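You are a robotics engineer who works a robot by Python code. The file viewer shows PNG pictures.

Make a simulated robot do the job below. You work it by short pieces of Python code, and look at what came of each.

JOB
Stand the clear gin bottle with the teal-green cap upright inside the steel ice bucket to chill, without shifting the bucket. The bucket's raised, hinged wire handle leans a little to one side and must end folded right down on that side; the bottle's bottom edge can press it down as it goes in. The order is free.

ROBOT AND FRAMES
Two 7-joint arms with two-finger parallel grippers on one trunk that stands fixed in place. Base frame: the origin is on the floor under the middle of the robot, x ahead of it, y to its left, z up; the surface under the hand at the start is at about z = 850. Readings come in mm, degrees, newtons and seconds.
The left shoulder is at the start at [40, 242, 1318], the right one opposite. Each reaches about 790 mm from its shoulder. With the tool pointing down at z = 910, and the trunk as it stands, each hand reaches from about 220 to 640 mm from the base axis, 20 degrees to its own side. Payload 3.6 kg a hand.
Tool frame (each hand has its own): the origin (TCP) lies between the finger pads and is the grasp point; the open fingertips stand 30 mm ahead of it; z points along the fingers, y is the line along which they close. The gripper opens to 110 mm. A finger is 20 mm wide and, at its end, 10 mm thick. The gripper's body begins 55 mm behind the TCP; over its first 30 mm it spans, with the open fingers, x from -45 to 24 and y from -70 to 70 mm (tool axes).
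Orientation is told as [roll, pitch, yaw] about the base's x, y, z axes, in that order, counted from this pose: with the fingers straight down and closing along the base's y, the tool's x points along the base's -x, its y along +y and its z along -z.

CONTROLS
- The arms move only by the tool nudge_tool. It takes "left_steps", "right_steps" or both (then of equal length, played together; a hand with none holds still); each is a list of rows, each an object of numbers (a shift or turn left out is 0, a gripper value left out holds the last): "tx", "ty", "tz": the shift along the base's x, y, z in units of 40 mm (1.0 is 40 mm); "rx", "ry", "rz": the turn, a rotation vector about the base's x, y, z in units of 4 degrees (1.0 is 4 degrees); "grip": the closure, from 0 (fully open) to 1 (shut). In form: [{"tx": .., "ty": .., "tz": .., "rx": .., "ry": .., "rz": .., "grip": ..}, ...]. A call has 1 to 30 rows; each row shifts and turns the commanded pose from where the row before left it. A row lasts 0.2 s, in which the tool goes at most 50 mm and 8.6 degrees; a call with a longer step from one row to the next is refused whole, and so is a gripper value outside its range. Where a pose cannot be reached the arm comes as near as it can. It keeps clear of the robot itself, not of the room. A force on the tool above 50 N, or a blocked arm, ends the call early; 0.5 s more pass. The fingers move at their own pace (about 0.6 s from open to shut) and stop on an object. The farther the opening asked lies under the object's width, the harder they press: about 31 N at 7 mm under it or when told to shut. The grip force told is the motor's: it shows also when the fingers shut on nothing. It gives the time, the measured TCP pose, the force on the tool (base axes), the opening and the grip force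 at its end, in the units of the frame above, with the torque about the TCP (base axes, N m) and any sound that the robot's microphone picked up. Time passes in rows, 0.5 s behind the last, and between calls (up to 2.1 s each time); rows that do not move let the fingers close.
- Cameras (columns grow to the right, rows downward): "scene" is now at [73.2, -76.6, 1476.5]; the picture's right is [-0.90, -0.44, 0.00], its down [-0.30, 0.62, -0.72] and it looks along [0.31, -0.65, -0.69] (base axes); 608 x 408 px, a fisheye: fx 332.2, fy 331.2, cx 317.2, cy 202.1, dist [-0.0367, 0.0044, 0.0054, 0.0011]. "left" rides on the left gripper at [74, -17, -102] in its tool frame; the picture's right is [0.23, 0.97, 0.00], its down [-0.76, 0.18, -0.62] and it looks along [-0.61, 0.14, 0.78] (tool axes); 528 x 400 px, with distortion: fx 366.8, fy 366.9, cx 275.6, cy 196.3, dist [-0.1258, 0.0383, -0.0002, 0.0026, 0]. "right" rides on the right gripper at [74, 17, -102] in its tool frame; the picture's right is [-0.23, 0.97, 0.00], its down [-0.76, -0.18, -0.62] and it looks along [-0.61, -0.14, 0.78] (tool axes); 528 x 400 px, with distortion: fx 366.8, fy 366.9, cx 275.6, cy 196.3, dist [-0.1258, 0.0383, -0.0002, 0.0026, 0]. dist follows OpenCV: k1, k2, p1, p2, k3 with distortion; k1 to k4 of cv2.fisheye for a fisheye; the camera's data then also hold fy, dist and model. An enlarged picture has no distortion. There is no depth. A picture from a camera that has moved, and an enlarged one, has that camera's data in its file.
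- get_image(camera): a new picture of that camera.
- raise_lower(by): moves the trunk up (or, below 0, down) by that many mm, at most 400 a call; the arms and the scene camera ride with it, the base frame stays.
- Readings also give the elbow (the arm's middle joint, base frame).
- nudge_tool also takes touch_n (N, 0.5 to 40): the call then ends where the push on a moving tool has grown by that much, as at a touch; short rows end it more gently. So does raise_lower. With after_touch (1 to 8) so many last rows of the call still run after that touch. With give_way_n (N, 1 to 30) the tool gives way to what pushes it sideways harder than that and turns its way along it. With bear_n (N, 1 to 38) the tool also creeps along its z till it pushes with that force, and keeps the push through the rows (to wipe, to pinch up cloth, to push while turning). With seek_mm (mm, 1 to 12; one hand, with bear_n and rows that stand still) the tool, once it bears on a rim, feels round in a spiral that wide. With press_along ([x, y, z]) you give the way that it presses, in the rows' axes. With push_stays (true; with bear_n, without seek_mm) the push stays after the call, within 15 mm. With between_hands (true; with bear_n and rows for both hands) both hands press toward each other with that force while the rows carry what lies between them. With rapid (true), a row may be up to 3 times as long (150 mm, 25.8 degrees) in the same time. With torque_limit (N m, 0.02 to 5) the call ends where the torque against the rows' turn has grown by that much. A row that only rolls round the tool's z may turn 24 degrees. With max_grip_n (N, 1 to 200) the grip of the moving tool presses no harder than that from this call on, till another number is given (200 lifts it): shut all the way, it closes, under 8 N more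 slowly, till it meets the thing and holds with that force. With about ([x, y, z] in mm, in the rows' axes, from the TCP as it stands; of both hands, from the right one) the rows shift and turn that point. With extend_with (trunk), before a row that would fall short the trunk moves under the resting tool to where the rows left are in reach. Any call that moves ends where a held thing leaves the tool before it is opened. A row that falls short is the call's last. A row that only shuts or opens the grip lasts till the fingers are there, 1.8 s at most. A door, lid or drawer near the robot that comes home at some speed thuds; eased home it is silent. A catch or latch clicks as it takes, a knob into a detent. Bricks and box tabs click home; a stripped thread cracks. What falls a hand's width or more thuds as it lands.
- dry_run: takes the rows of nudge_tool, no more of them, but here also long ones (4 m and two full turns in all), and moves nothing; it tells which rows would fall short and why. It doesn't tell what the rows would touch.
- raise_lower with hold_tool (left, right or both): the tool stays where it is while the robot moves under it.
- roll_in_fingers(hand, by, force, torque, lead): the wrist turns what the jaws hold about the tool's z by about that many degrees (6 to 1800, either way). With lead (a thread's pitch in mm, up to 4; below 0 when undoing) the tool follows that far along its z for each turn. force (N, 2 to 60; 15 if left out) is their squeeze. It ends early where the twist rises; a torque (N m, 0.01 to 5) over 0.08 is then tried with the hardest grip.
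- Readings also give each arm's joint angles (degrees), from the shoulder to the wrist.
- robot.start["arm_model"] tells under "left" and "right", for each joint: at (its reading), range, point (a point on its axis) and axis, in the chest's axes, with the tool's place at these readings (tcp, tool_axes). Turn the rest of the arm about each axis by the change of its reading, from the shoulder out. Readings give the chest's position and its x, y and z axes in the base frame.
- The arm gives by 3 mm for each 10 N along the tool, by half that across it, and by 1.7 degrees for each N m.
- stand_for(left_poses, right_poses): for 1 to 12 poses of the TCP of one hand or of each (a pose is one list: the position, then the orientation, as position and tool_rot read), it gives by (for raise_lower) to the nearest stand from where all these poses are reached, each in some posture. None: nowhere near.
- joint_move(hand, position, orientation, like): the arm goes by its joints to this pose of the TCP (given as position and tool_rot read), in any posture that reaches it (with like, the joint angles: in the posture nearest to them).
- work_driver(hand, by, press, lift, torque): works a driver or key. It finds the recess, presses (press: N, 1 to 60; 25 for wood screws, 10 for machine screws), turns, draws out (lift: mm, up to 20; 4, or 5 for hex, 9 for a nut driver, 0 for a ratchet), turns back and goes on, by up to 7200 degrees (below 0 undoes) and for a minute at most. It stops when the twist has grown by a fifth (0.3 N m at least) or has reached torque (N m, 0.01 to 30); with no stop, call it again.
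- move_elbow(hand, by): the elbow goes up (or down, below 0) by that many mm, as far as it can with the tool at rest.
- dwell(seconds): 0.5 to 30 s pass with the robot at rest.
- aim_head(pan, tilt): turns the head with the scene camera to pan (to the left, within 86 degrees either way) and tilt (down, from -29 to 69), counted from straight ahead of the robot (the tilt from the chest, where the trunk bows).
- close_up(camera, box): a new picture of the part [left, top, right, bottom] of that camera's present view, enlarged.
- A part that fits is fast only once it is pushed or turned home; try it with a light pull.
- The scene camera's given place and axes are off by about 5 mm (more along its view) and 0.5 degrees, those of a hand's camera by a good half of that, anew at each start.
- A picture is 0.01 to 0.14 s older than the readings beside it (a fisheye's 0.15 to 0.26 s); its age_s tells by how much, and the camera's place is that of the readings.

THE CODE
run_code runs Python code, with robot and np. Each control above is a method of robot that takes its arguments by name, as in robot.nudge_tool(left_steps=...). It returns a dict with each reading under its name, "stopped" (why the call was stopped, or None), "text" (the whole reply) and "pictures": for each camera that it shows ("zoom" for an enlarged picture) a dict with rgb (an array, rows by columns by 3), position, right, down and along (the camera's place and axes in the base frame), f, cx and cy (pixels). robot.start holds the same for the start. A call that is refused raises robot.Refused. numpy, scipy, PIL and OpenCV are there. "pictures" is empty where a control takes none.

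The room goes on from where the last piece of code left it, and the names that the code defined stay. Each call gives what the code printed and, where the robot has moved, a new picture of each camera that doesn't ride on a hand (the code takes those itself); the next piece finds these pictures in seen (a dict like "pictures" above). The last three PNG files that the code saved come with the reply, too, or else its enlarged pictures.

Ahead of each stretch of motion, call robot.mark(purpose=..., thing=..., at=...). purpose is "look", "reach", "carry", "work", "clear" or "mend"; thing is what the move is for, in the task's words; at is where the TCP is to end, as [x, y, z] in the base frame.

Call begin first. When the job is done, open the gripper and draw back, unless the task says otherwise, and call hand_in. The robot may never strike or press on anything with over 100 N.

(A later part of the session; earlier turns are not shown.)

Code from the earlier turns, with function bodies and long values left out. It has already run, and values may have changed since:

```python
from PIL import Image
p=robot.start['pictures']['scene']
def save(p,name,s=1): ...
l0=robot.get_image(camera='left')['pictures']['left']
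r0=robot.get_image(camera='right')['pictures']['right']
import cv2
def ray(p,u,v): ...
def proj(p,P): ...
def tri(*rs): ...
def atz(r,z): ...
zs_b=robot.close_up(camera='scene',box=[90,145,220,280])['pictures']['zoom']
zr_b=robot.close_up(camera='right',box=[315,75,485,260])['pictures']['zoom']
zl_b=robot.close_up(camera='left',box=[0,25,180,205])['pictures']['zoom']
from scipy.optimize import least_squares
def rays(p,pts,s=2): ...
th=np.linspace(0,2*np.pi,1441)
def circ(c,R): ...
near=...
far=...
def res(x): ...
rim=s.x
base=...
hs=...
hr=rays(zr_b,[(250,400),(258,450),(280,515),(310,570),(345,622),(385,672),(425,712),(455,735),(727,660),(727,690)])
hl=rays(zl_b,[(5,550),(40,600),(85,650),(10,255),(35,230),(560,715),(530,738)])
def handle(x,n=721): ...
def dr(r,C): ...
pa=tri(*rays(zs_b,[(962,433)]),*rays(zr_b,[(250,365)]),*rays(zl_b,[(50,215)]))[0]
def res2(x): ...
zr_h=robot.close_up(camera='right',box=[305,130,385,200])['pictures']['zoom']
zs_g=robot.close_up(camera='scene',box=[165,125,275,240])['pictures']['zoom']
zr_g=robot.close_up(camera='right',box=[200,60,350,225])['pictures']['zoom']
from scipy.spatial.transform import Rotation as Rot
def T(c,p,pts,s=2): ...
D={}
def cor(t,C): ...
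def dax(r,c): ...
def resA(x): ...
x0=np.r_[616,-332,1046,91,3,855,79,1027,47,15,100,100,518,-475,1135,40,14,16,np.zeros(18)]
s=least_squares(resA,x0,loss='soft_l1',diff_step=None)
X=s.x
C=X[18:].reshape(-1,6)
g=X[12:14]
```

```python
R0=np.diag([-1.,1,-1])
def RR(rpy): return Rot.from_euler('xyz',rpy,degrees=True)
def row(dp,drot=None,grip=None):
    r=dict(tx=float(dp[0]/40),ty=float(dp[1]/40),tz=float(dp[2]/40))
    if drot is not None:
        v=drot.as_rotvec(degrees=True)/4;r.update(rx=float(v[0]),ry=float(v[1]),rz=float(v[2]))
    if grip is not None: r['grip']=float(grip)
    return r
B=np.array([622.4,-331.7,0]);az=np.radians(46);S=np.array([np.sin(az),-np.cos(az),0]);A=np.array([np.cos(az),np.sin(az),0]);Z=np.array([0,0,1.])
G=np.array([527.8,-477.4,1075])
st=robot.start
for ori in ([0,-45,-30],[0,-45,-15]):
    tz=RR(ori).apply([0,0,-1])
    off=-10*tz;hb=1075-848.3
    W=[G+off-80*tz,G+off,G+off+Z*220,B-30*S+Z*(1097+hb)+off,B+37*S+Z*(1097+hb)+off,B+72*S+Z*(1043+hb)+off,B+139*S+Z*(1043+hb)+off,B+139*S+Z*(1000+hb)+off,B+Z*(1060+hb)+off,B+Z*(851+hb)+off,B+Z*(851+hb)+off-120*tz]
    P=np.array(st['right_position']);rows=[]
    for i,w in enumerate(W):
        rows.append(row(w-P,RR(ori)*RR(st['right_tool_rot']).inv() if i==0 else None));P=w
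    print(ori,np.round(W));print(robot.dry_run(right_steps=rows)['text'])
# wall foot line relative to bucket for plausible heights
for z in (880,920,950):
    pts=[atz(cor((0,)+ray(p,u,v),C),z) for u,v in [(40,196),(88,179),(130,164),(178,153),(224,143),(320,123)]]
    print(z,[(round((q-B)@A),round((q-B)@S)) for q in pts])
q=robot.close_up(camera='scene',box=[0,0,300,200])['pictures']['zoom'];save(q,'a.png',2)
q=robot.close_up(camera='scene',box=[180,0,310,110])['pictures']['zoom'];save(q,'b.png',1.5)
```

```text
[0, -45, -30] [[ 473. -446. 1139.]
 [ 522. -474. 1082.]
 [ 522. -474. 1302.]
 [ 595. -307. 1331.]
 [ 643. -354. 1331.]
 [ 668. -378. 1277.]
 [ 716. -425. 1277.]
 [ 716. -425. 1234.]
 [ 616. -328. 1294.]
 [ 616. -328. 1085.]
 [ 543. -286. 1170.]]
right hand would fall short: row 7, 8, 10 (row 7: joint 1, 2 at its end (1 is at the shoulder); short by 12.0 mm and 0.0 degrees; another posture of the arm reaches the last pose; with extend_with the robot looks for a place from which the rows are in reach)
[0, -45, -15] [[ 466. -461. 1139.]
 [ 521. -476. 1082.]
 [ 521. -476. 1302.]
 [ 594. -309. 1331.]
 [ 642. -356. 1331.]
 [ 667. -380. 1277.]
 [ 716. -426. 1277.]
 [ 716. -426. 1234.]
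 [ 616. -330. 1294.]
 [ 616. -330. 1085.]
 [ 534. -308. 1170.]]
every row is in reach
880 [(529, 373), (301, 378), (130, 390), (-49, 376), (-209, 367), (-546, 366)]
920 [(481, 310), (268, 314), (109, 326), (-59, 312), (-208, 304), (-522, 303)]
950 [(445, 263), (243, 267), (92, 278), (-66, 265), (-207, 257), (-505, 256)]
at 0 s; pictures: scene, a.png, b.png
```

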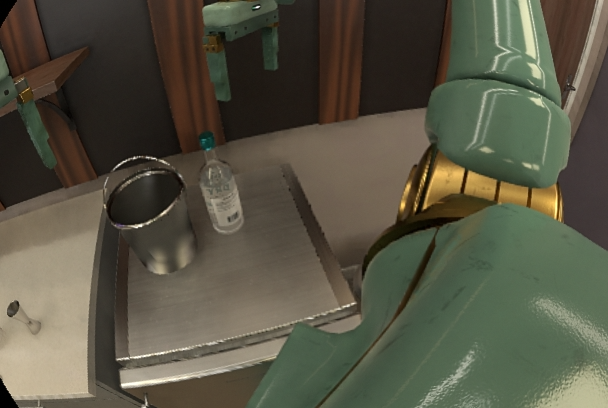

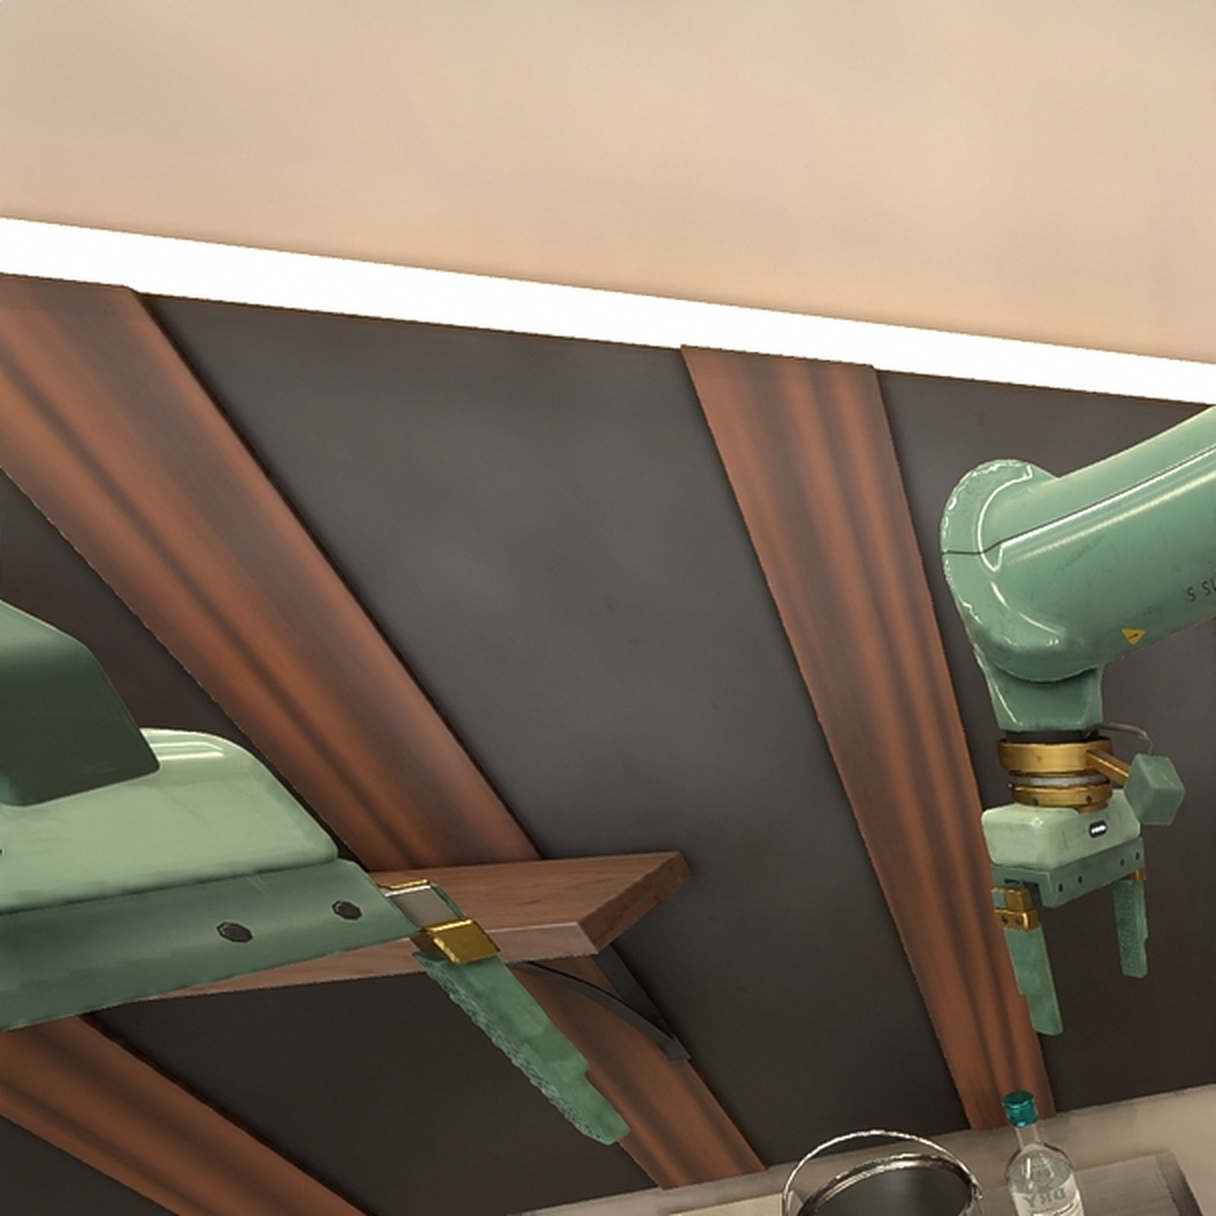

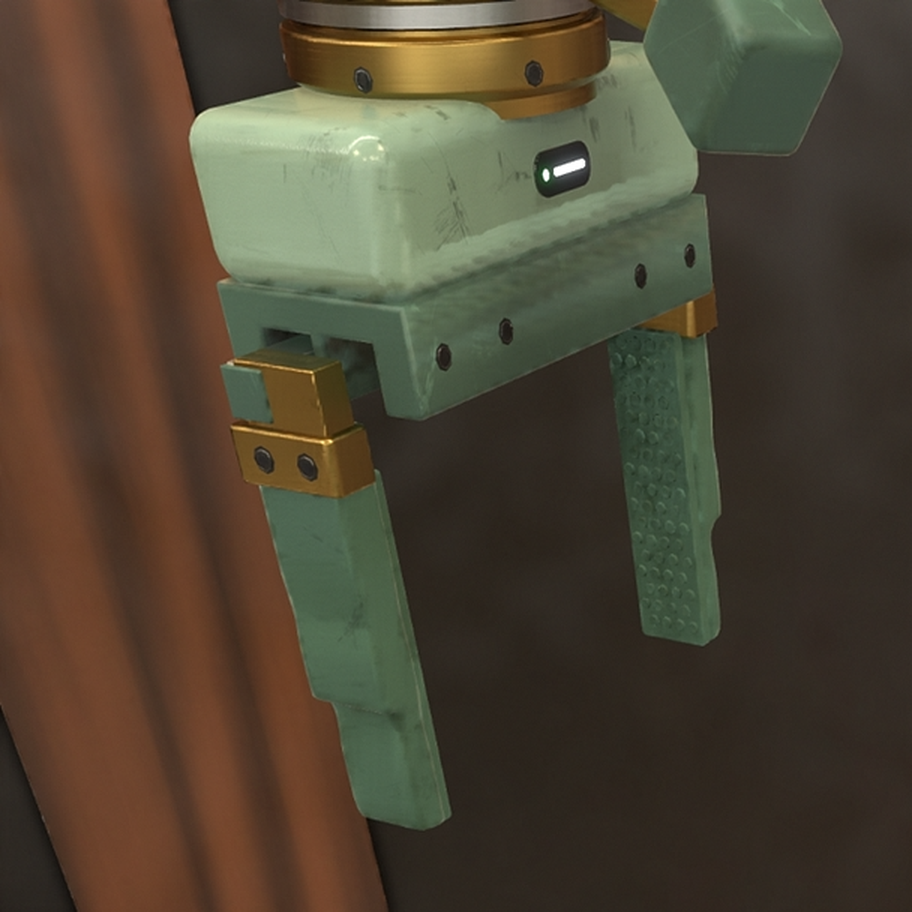

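```python
from scipy.interpolate import BPoly
ORI=[0,-45,-15];tz=RR(ORI).apply([0,0,-1])
def ease(n): t=np.linspace(0,1,n+1);return t*t*(3-2*t)
def bez(ctrl,n):
    c=BPoly(np.array(ctrl,float)[:,None,:],[0,1])(np.linspace(0,1,400))
    return along(c,n)
def along(c,n):
    L=np.r_[0,np.cumsum(np.linalg.norm(np.diff(c,axis=0),axis=1))];e=ease(n)*L[-1]
    return np.stack([np.interp(e,L,c[:,k]) for k in range(3)],1)
def mk(pts,drot=None,grips=None):
    n=len(pts)-1;e=np.diff(ease(n))
    return [row(pts[i+1]-pts[i],None if drot is None else Rot.from_rotvec(drot.as_rotvec()*e[i]),None if grips is None else grips[i]) for i in range(n)]
def show(r):
    print({k:v for k,v in r.items() if k.startswith('right') or k in('stopped','time_s','chest position') or 'sound' in k or 'hear' in k})
P0=np.array(st['right_position']);pre=G-10*tz-65*tz
pts=bez([P0,pre-70*tz,pre],10)
rows=mk(pts,RR(ORI)*RR(st['right_tool_rot']).inv(),np.linspace(0.045,0.45,10))
print(robot.dry_run(right_steps=rows)['text'])
robot.mark(purpose='reach',thing='gin bottle',at=[float(v) for v in G-10*tz])
r=robot.nudge_tool(right_steps=rows);print(r['text']);cmd=pts[-1]
r1=robot.get_image(camera='right')['pictures']['right'];save(r1,'a.png',2)
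z1=robot.close_up(camera='right',box=[170,80,390,290])['pictures']['zoom'];save(z1,'b.png',2)
```

```text
every row is in reach
time_s: 2.5
left_position: [404.4, -79.0, 1358.3]
left_tool_rot: [0.0, 0.0, 0.1]
left_ft_force: [0.0, 0.6, -0.3]
left_moment: [0.01, 0.01, 0.02]
left_opening: 110.0
left_finger_force: 0.1
left_joint angles: [124.5, -5.6, -88.3, 65.0, 164.0, -126.4, 118.8]
left_elbow: [299.0, 178.6, 1479.1]
right_position: [476.1, -464.5, 1129.2]
right_tool_rot: [0.1, -45.1, -15.3]
right_ft_force: [0.3, 0.0, 0.3]
right_moment: [-0.04, 0.01, 0.0]
right_opening: 61.1
right_finger_force: 0.0
right_joint angles: [-24.9, 105.3, 8.5, 117.3, 57.2, -49.8, 90.1]
right_elbow: [105.9, -541.3, 1381.4]
right joints allow a turn about the tool's z of: [90.0, -340.0]
trunk travel left (down, up): [-433.0, 331.0]
chest position: [20.2, -0.2, 1318.1]
chest axes: [[0.9984, 0.0, -0.0557], [0.0, 1.0, 0.0002], [0.0557, -0.0002, 0.9984]]
head pan, tilt: [-64.1, 43.8]
at 2 s; pictures: scene, a.png, b.png
```

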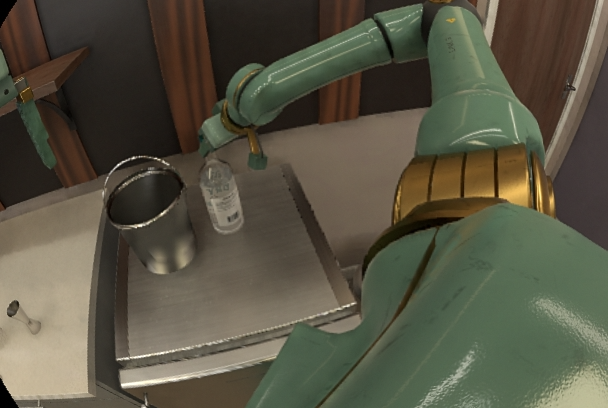

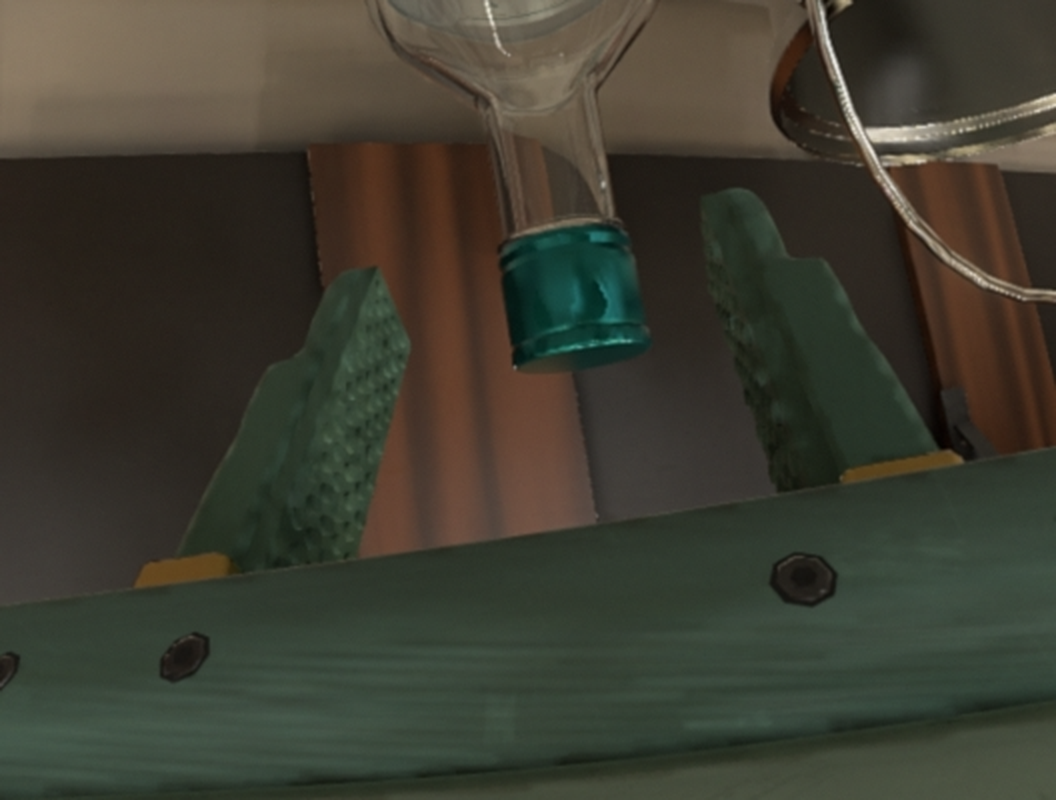

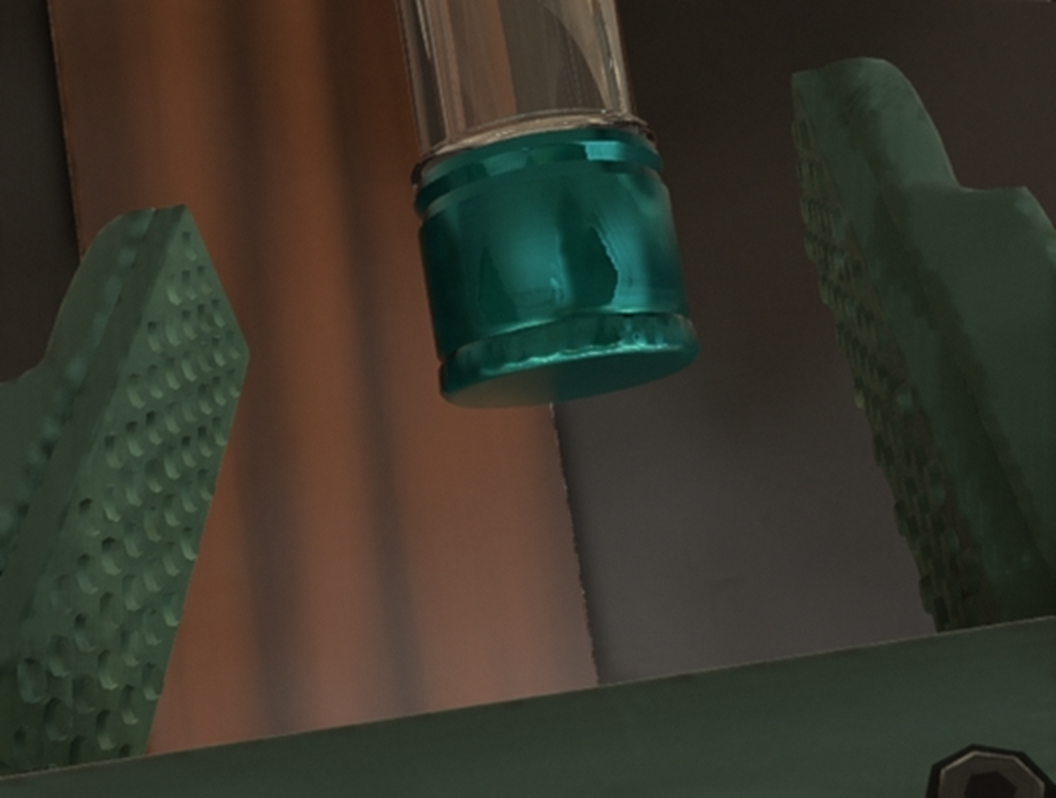

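```python
print(tri(*rays(z1,[(570,379)]),*rays(zr_g,[(531,704)])))
D['cap']+=T(3,z1,[(570,379)])
D['neck']+=T(3,z1,[(399,10),(416,140),(616,10),(635,100)])
D['capside']+=T(3,z1,[(440,385),(696,335)])
D['h']+=T(3,r1,[(818,20),(835,80),(865,150),(905,210),(950,258),(1000,286),(1045,295)])
D['far']+=T(3,r1,[(770,100),(790,140),(850,162),(920,164)])
s=least_squares(resA,np.r_[X,np.zeros(6)],loss='soft_l1')
print(dict(zip('bx by rz rR rb z0 bR pz az lean a b gx gy gz gR nR cR'.split(),np.round(s.x[:18],1).tolist())));print(s.x[18:].reshape(-1,6));print(np.abs(s.fun).max())
X=s.x;C=X[18:].reshape(-1,6);g=X[12:14]
for nm,(pp,pt) in dict(collar=(z1,(416,165)),collarR=(z1,(645,118)),neckbot=(r1,(478,108)),neckbotR=(r1,(598,88)),sh1=(r1,(440,82)),sh2=(r1,(400,52)),sh3=(r1,(630,48))).items():
    q=cor(T(3,pp,[pt])[0],C);t=((g-q[0][:2])@q[1][:2])/(q[1][:2]@q[1][:2]);print(nm,(q[0]+t*q[1])[2],dax(q,g))
print('post',tri(ray(r1,308/2,144/2),ray(r0,373/2,434/2)))
```

```text
(array([ 529.64, -477.52, 1121.14]), [0.3023063418734922, 0.3023063418735511])
{'bx': 619.4, 'by': -330.6, 'rz': 1039.4, 'rR': 93.8, 'rb': 0.3, 'z0': 850.5, 'bR': 79.3, 'pz': 1021.2, 'az': 46.0, 'lean': 15.7, 'a': 100.8, 'b': 101.2, 'gx': 525.4, 'gy': -475.8, 'gz': 1122.4, 'gR': 41.3, 'nR': 14.5, 'cR': 16.4}
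[[ 2.6  -0.26  1.17  0.74  0.28  0.16]
 [-0.89  1.18 -2.08 -0.07  0.04  0.08]
 [-2.35 -0.01  0.65  0.02 -0.01 -0.11]
 [ 2.96 -1.06  0.57 -0.01  0.22 -0.06]]
4.406390485563403
collar 1091.160969089262 15.21240799959536
collarR 1090.4805333044098 15.323829618598207
neckbot 1054.1561447570534 15.43055525604615
neckbotR 1054.9054922422 15.519192500133526
sh1 1045.9453756491564 24.04970634971423
sh2 1037.0289925649713 33.13675498222239
sh3 1046.7991908944193 25.346213086981855
post (array([ 665.72, -666.93,  941.92]), [1.0785204281019742, 1.0785204281019158])
at 2 s; pictures: none, as the robot has not moved
```

```python
def Mx(q): return np.stack([q['right'],q['down'],q['along']],1)
def expand(x):
    c=x[24:30];Q=Mx(r1)@Mx(r0).T
    return np.r_[x[:36],Q@c[:3]+x[36:39],Q@c[3:]+x[39:42]]
def resB(x): return resA(expand(x))[:-6]+list(x[36:39]/.7)+list(x[39:42]/.1)
s=least_squares(resB,np.r_[X[:36],np.zeros(6)],loss='soft_l1');X=expand(s.x);C=X[18:].reshape(-1,6)
print(dict(zip('bx by rz rR rb z0 bR pz az lean a b gx gy gz gR nR cR'.split(),np.round(X[:18],1).tolist())));print(C)
G=np.array([X[12],X[13],X[14]-47.0]);print(G)
assert np.linalg.norm(G-[528,-477,1075])<5
grasp=G-11*tz
pts=bez([cmd,grasp],6)
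robot.mark(purpose='reach',thing='gin bottle',at=[float(v) for v in grasp])
r=robot.nudge_tool(right_steps=mk(pts)+[{'grip':1.0}]);show(r);cmd=pts[-1]
r2=robot.get_image(camera='right')['pictures']['right'];save(r2,'a.png',2)
q=robot.close_up(camera='scene',box=[165,115,275,240])['pictures']['zoom'];save(q,'b.png',1.5)
```

```text
{'bx': 621.4, 'by': -330.3, 'rz': 1036.4, 'rR': 94.0, 'rb': 0.2, 'z0': 847.0, 'bR': 79.7, 'pz': 1018.5, 'az': 46.0, 'lean': 15.8, 'a': 101.1, 'b': 101.2, 'gx': 527.3, 'gy': -476.0, 'gz': 1119.9, 'gR': 41.4, 'nR': 14.6, 'cR': 16.5}
[[ 2.99 -0.41  0.09  0.77  0.33  0.26]
 [ 1.17  0.51 -4.02 -0.04  0.13  0.18]
 [-1.33  0.31 -0.49  0.08  0.02 -0.06]
 [ 3.89 -1.15 -1.96 -0.13  0.2   0.05]]
[ 527.28 -475.96 1072.86]
{'stopped': None, 'time_s': 4.7, 'right_position': [520.2, -474.8, 1082.9], 'right_tool_rot': [0.0, -45.1, -15.2], 'right_ft_force': [-0.7, 0.7, 1.7], 'right_moment': [-0.02, 0.01, 0.04], 'right_opening': 29.7, 'right_finger_force': 31.5, 'right_joint angles': [-48.7, 114.8, 20.6, 104.5, 47.1, -38.2, 99.0], 'right_elbow': [166.0, -522.3, 1383.8], "right joints allow a turn about the tool's z of": [80.0, -340.0], 'chest position': [19.8, -0.3, 1318.1]}
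at 5 s; pictures: scene, a.png, b.png
```

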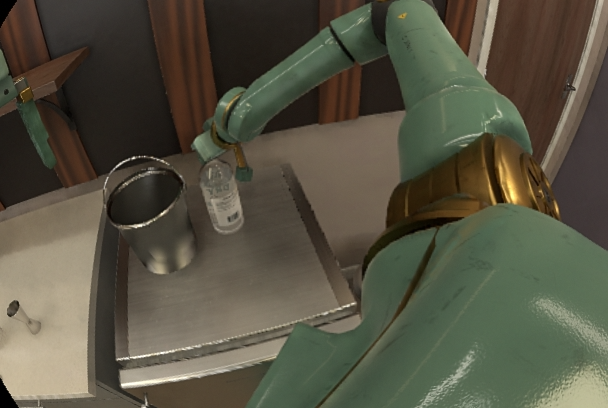

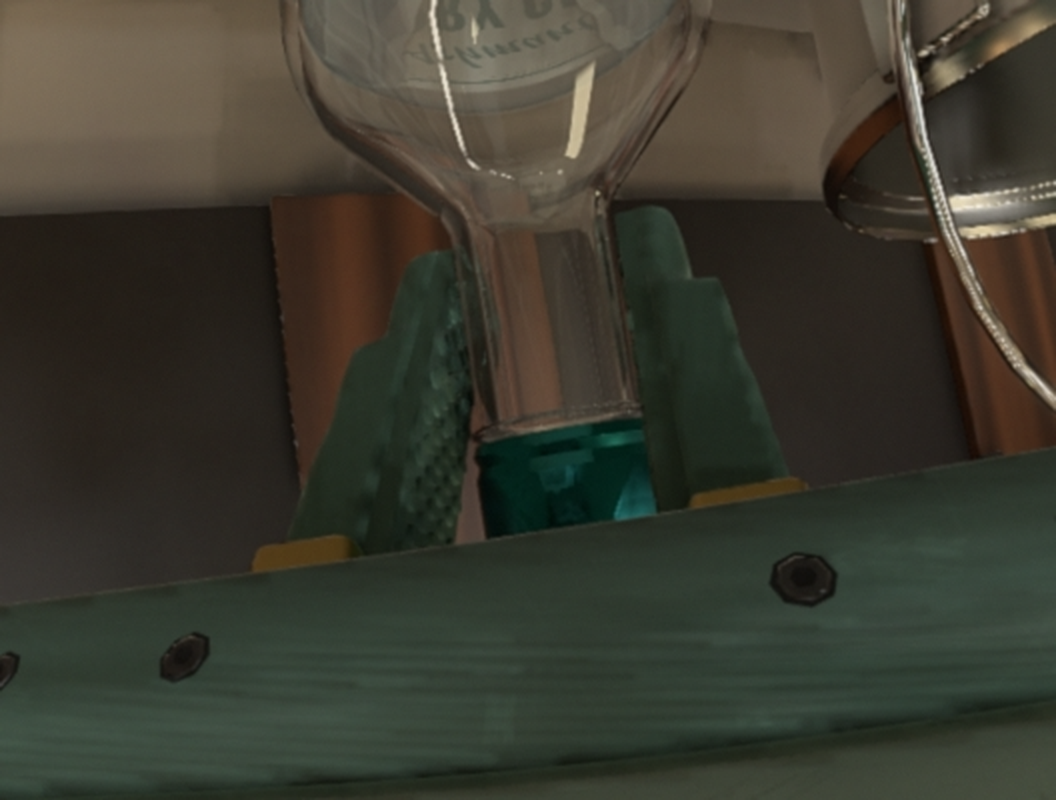

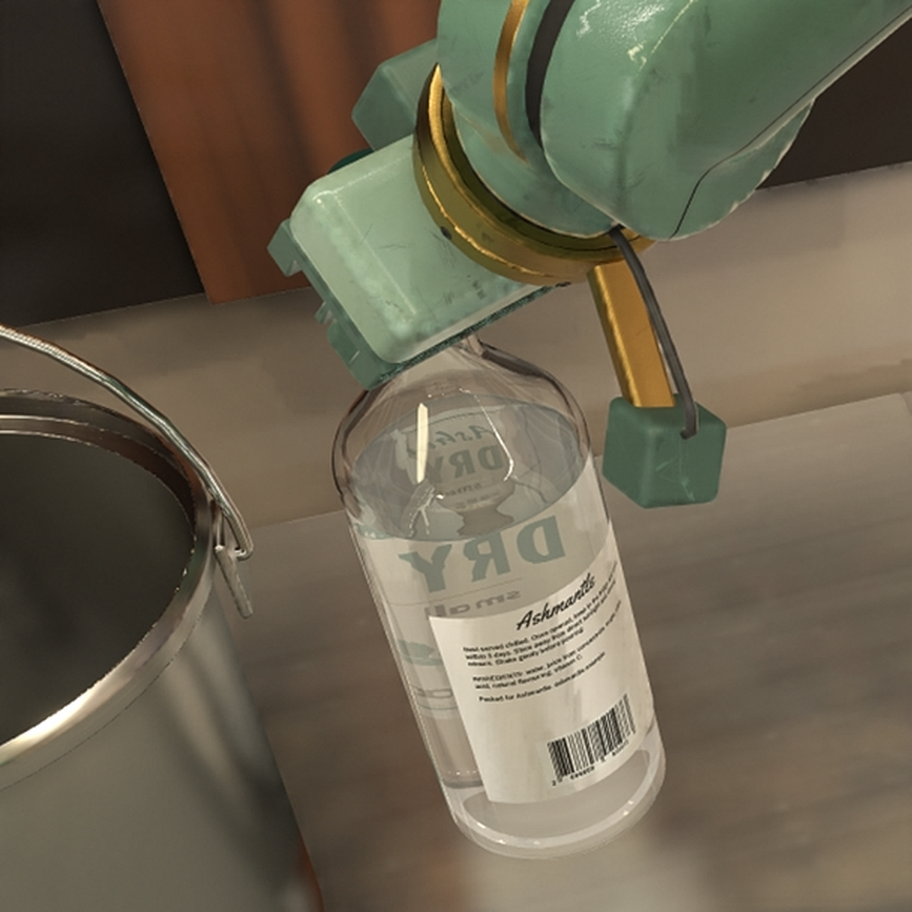

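```python
B=np.array([X[0],X[1],0]);zt=X[5];zrim=X[2]+2;pz=X[7];HR=X[11]
off=np.array(r['right_position'])-np.array([G[0],G[1],zt]);print(off)
def W(a,s_,z): return B+a*A+s_*S+z*Z
def Hd(lean,n=361): return handle([B[0],B[1],pz,az,np.radians(lean),X[10],HR],n)
def clr(b,O):
    d=np.linalg.norm(O[:,:2]-b[:2],axis=1)-41.5;h=np.maximum(b[2]-O[:,2],O[:,2]-b[2]-200)
    return np.hypot(np.maximum(d,0),np.maximum(h,0)).min()-2
O=np.vstack([Hd(15.8),circ([B[0],B[1],X[2]],94)])
b0=np.array([G[0],G[1],zt])
ctrl=[b0,b0+Z*200,W(-175,-35,1105),W(-90,-45,1100),W(0,-35,1100)]
print(min(clr(b,O) for b in bez(ctrl,200)))
pts=bez(ctrl,18);rows=mk(pts);print(np.linalg.norm(np.diff(pts,axis=0),axis=1).max())
d=robot.dry_run(right_steps=rows)['text'];print(d)
assert min(clr(b,O) for b in bez(ctrl,200))>12 and 'every row' in d
robot.mark(purpose='carry',thing='gin bottle',at=[float(v) for v in pts[-1]+off])
r=robot.nudge_tool(right_steps=rows);show(r)
r3=robot.get_image(camera='right')['pictures']['right'];save(r3,'a.png',2)
q=robot.close_up(camera='scene',box=[70,90,230,280])['pictures']['zoom'];save(q,'b.png',2)
ql=robot.close_up(camera='left',box=[0,25,180,205])['pictures']['zoom'];save(ql,'c.png',2)
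```

```text
[ -7.08   1.16 235.89]
15.861945215699684
32.356872021764346
every row is in reach
{'stopped': None, 'time_s': 9.4, 'right_position': [588.7, -302.8, 1334.7], 'right_tool_rot': [0.1, -44.8, -15.1], 'right_ft_force': [-0.1, -0.2, -11.9], 'right_moment': [0.06, 0.15, 0.01], 'right_opening': 29.6, 'right_finger_force': 30.7, 'right_joint angles': [-36.7, 139.5, 46.1, 96.3, 102.6, -68.9, 87.6], 'right_elbow': [215.5, -427.4, 1498.6], "right joints allow a turn about the tool's z of": [80.0, -260.0], 'chest position': [22.7, -0.2, 1318.6]}
at 9 s; pictures: scene, a.png, b.png, c.png
```

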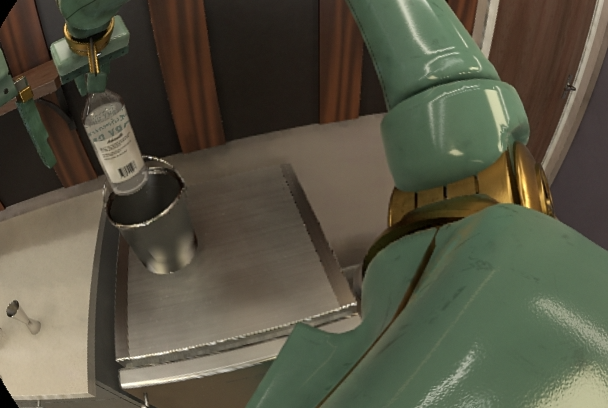

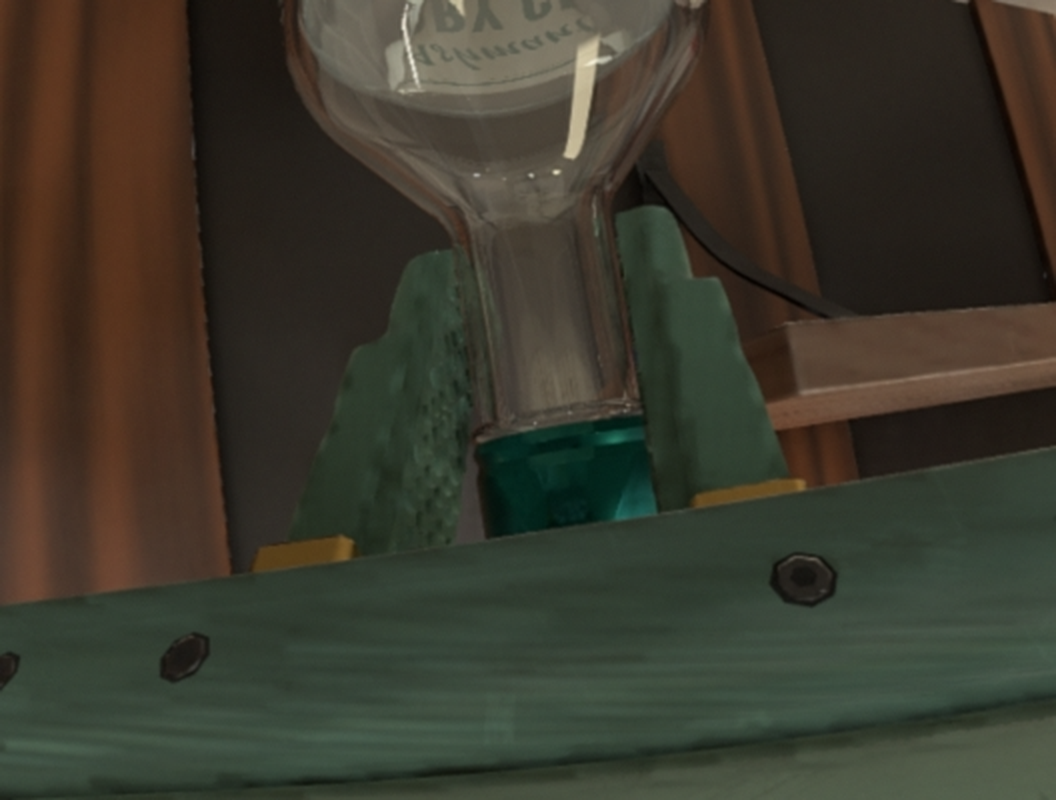

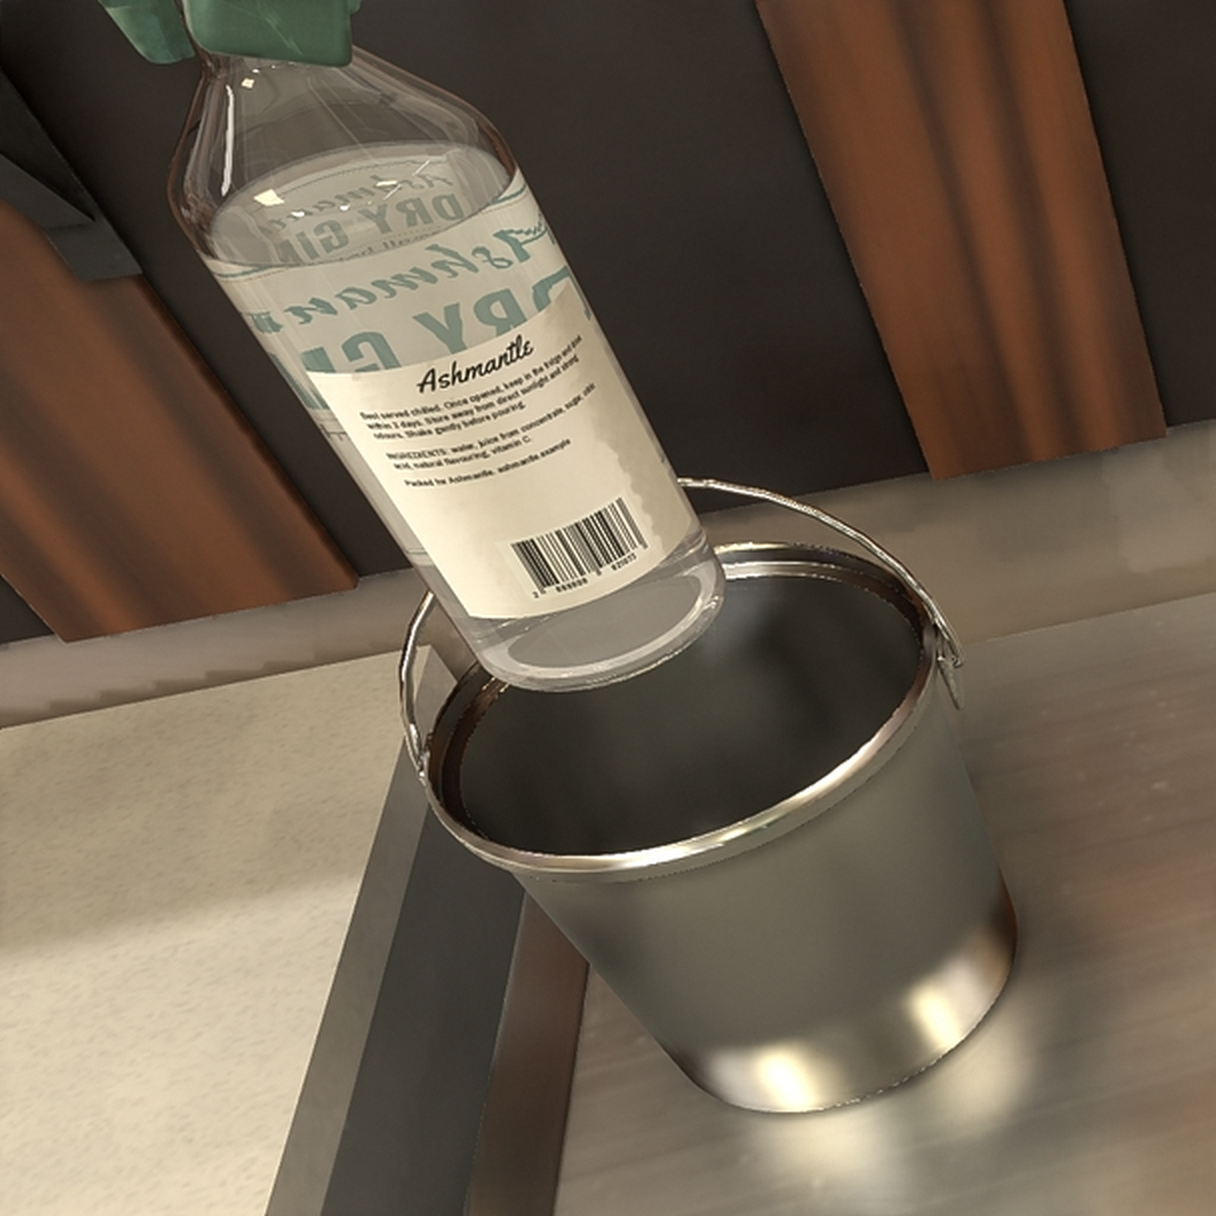

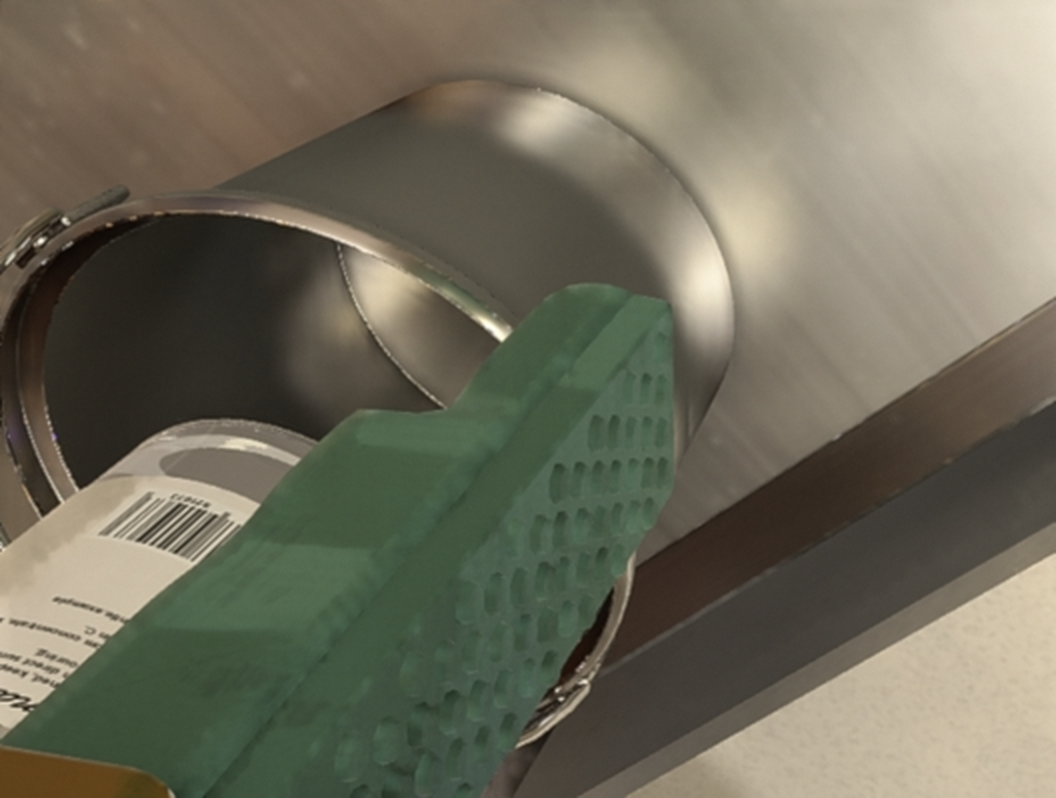

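```python
def fix(q,i):
    q=dict(q);c=C[i];Q=Rot.from_rotvec(np.radians(c[3:]))
    q['position']=q['position']+c[:3]
    for k in('right','down','along'): q[k]=Q.apply(q[k])
    return q
def over(q,i,curves,name,s=2):
    im=np.array(Image.fromarray(q['rgb']).resize((q['rgb'].shape[1]*s,q['rgb'].shape[0]*s),Image.LANCZOS));f=fix(q,i)
    for c,col in curves:
        for u,v in (proj(f,c)+.5)*s-.5:
            if abs(u)<5000 and abs(v)<5000: cv2.circle(im,(int(round(u)),int(round(v))),1,col,-1)
    Image.fromarray(im).save(name)
def bot(r): return np.array(r['right_position'])-off
def asz(b): return np.array([(b-B)@A,(b-B)@S,b[2]])
print(asz(bot(r)))
cs=[(circ(bot(r)+2*Z,40)[::16],(255,0,0)),(Hd(15.8,60),(0,255,0)),(circ([B[0],B[1],X[2]],94)[::12],(0,128,255))]
over(q,0,cs,'a.png');over(ql,2,cs,'b.png')
qq=robot.close_up(camera='scene',box=[0,0,300,200])['pictures']['zoom']
sh=tri(ray(qq,578/2,921/2),ray(r3,797/2,395/2));print('shelf',sh,asz(sh[0]))
```

```text
[   1.15  -36.77 1098.81]
shelf (array([ 684.19, -273.83, 1343.54]), [2.609507152345228, 2.609507152345284]) [  84.24    5.9  1343.54]
at 9 s; pictures: a.png, b.png
```

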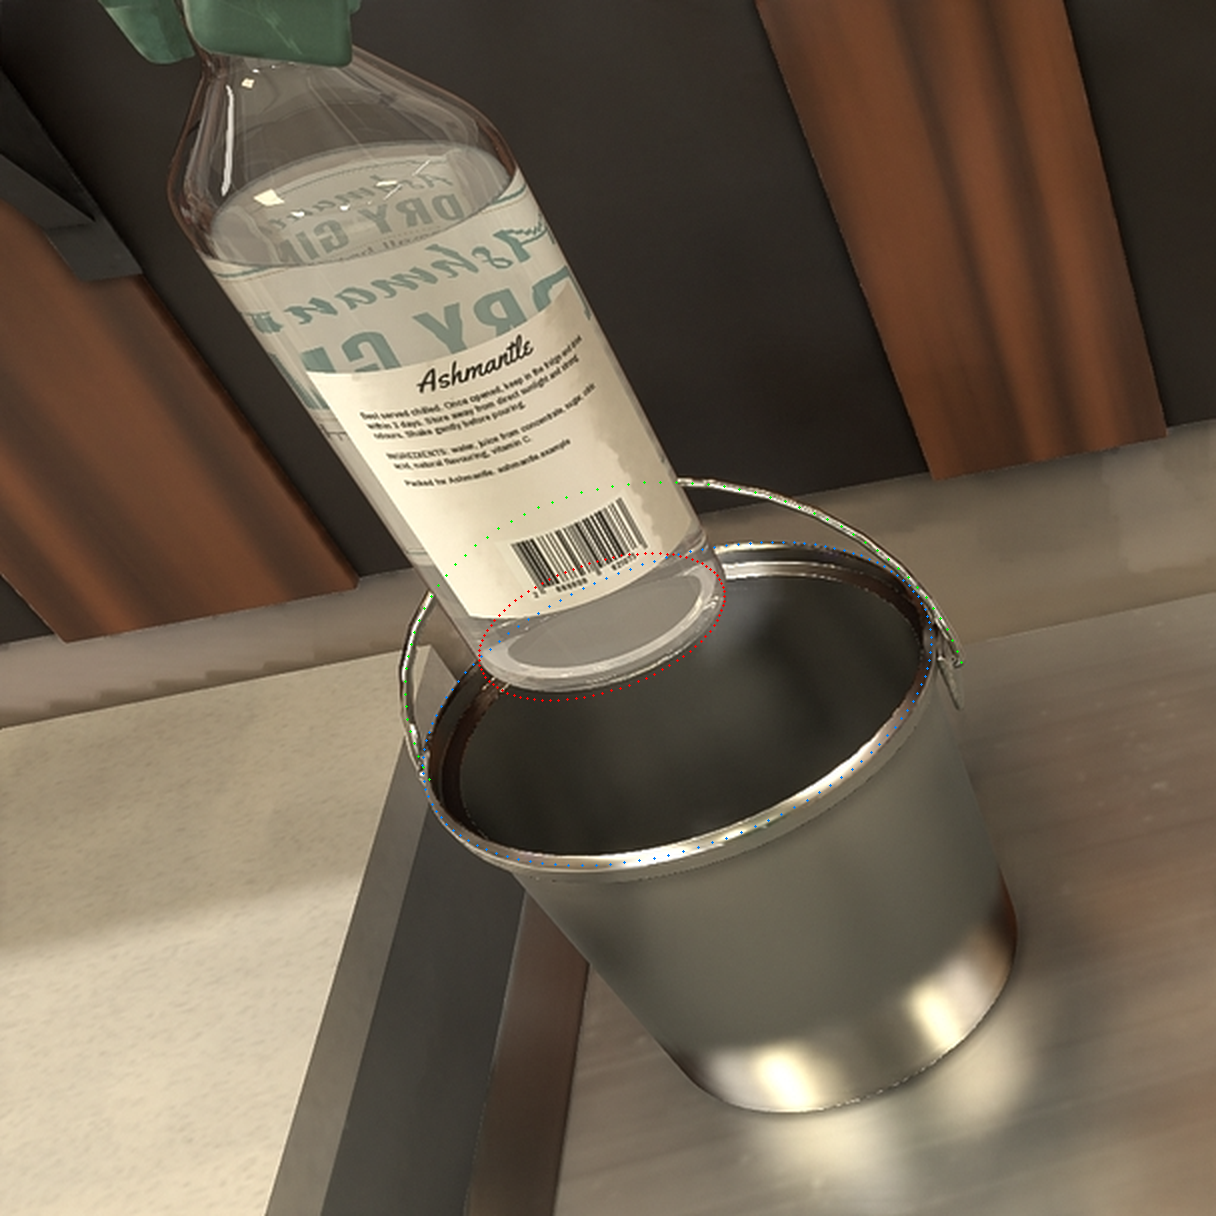

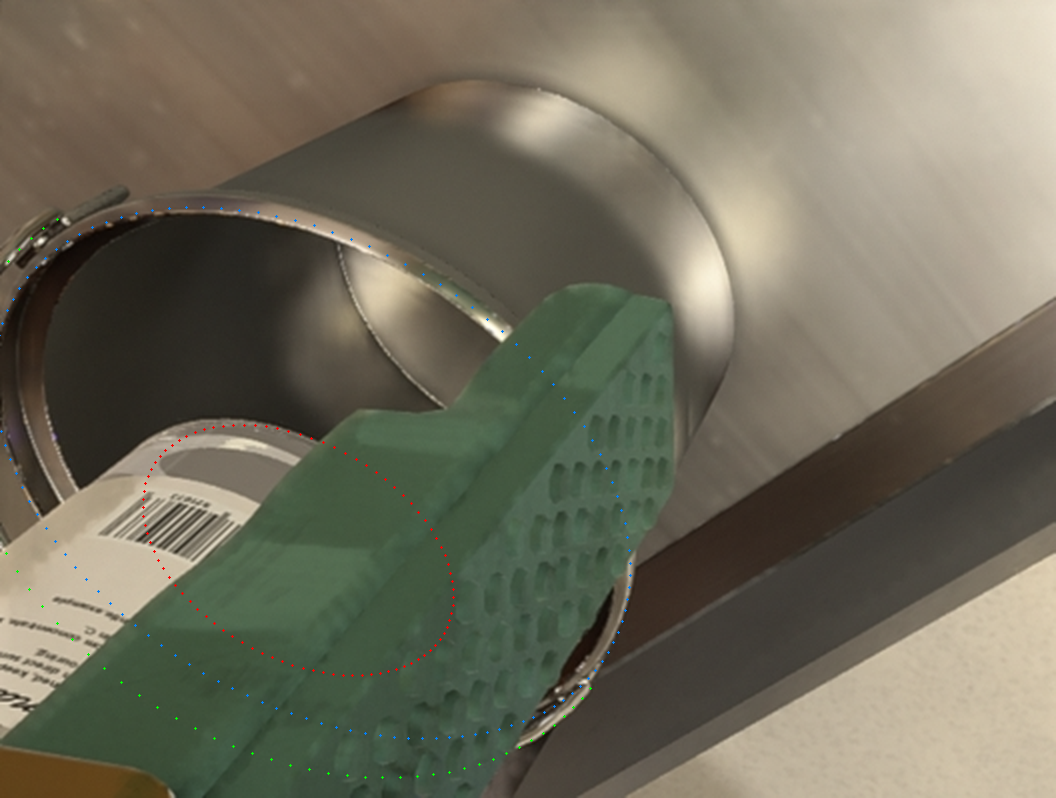

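```python
zsh=robot.close_up(camera='right',box=[360,130,470,240])['pictures']['zoom'];save(zsh,'a.png',2)
save(qq,'b.png',2)
q0=dict(qq);q0['position']=p['position']
for k in('right','down','along'): q0[k]=p[k]
f0=fix(q0,0)
sh=tri(ray(f0,578/2,921/2),ray(r3,797/2,395/2));print('top corner',sh,asz(sh[0]))
sb=tri(ray(f0,597/2,953/2),ray(r3,788/2,323/2));print('bottom corner',sb,asz(sb[0]))
for pt in [(680,852),(540,860),(400,871),(578,921),(500,929)]:
    print(pt,asz(atz(ray(f0,pt[0]/2,pt[1]/2),sh[0][2])))
o,d=ray(f0,340,426)
for sw in(260,275): print(sw,asz(o+d*(sw-(o-B)@S)/(d@S)))
o,d=ray(f0,690/2,1058/2);print('bracket',asz(o+d*(265-(o-B)@S)/(d@S)))
# gripper envelope in (a,s,z) now
Rt=RR(r['right_tool_rot']).as_matrix()@R0
print([np.round(asz(np.array(r['right_position'])+Rt@[x,70,z])) for x in(-45,24) for z in(-55,-110)])
```

```text
top corner (array([ 692.03, -272.91, 1340.45]), [0.4106715551788248, 0.41067155517835285]) [  90.35   10.9  1340.45]
bottom corner (array([ 695.05, -271.42, 1318.42]), [0.7364322706940075, 0.7364322706943687]) [  93.52   12.04 1318.42]
(680, 852) [  80.62  224.46 1340.45]
(540, 860) [ 195.97  233.44 1340.45]
(400, 871) [ 296.27  228.59 1340.45]
(578, 921) [  89.79    9.29 1340.45]
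(500, 929) [ 134.45    7.33 1340.45]
260 [  93.05  260.   1334.34]
275 [  98.3   275.   1331.76]
bracket [ 205.59  265.   1120.48]
[array([  55.,  -82., 1406.]), array([  36., -116., 1445.]), array([  31., -125., 1357.]), array([  12., -159., 1396.])]
at 9 s; pictures: a.png, b.png
```

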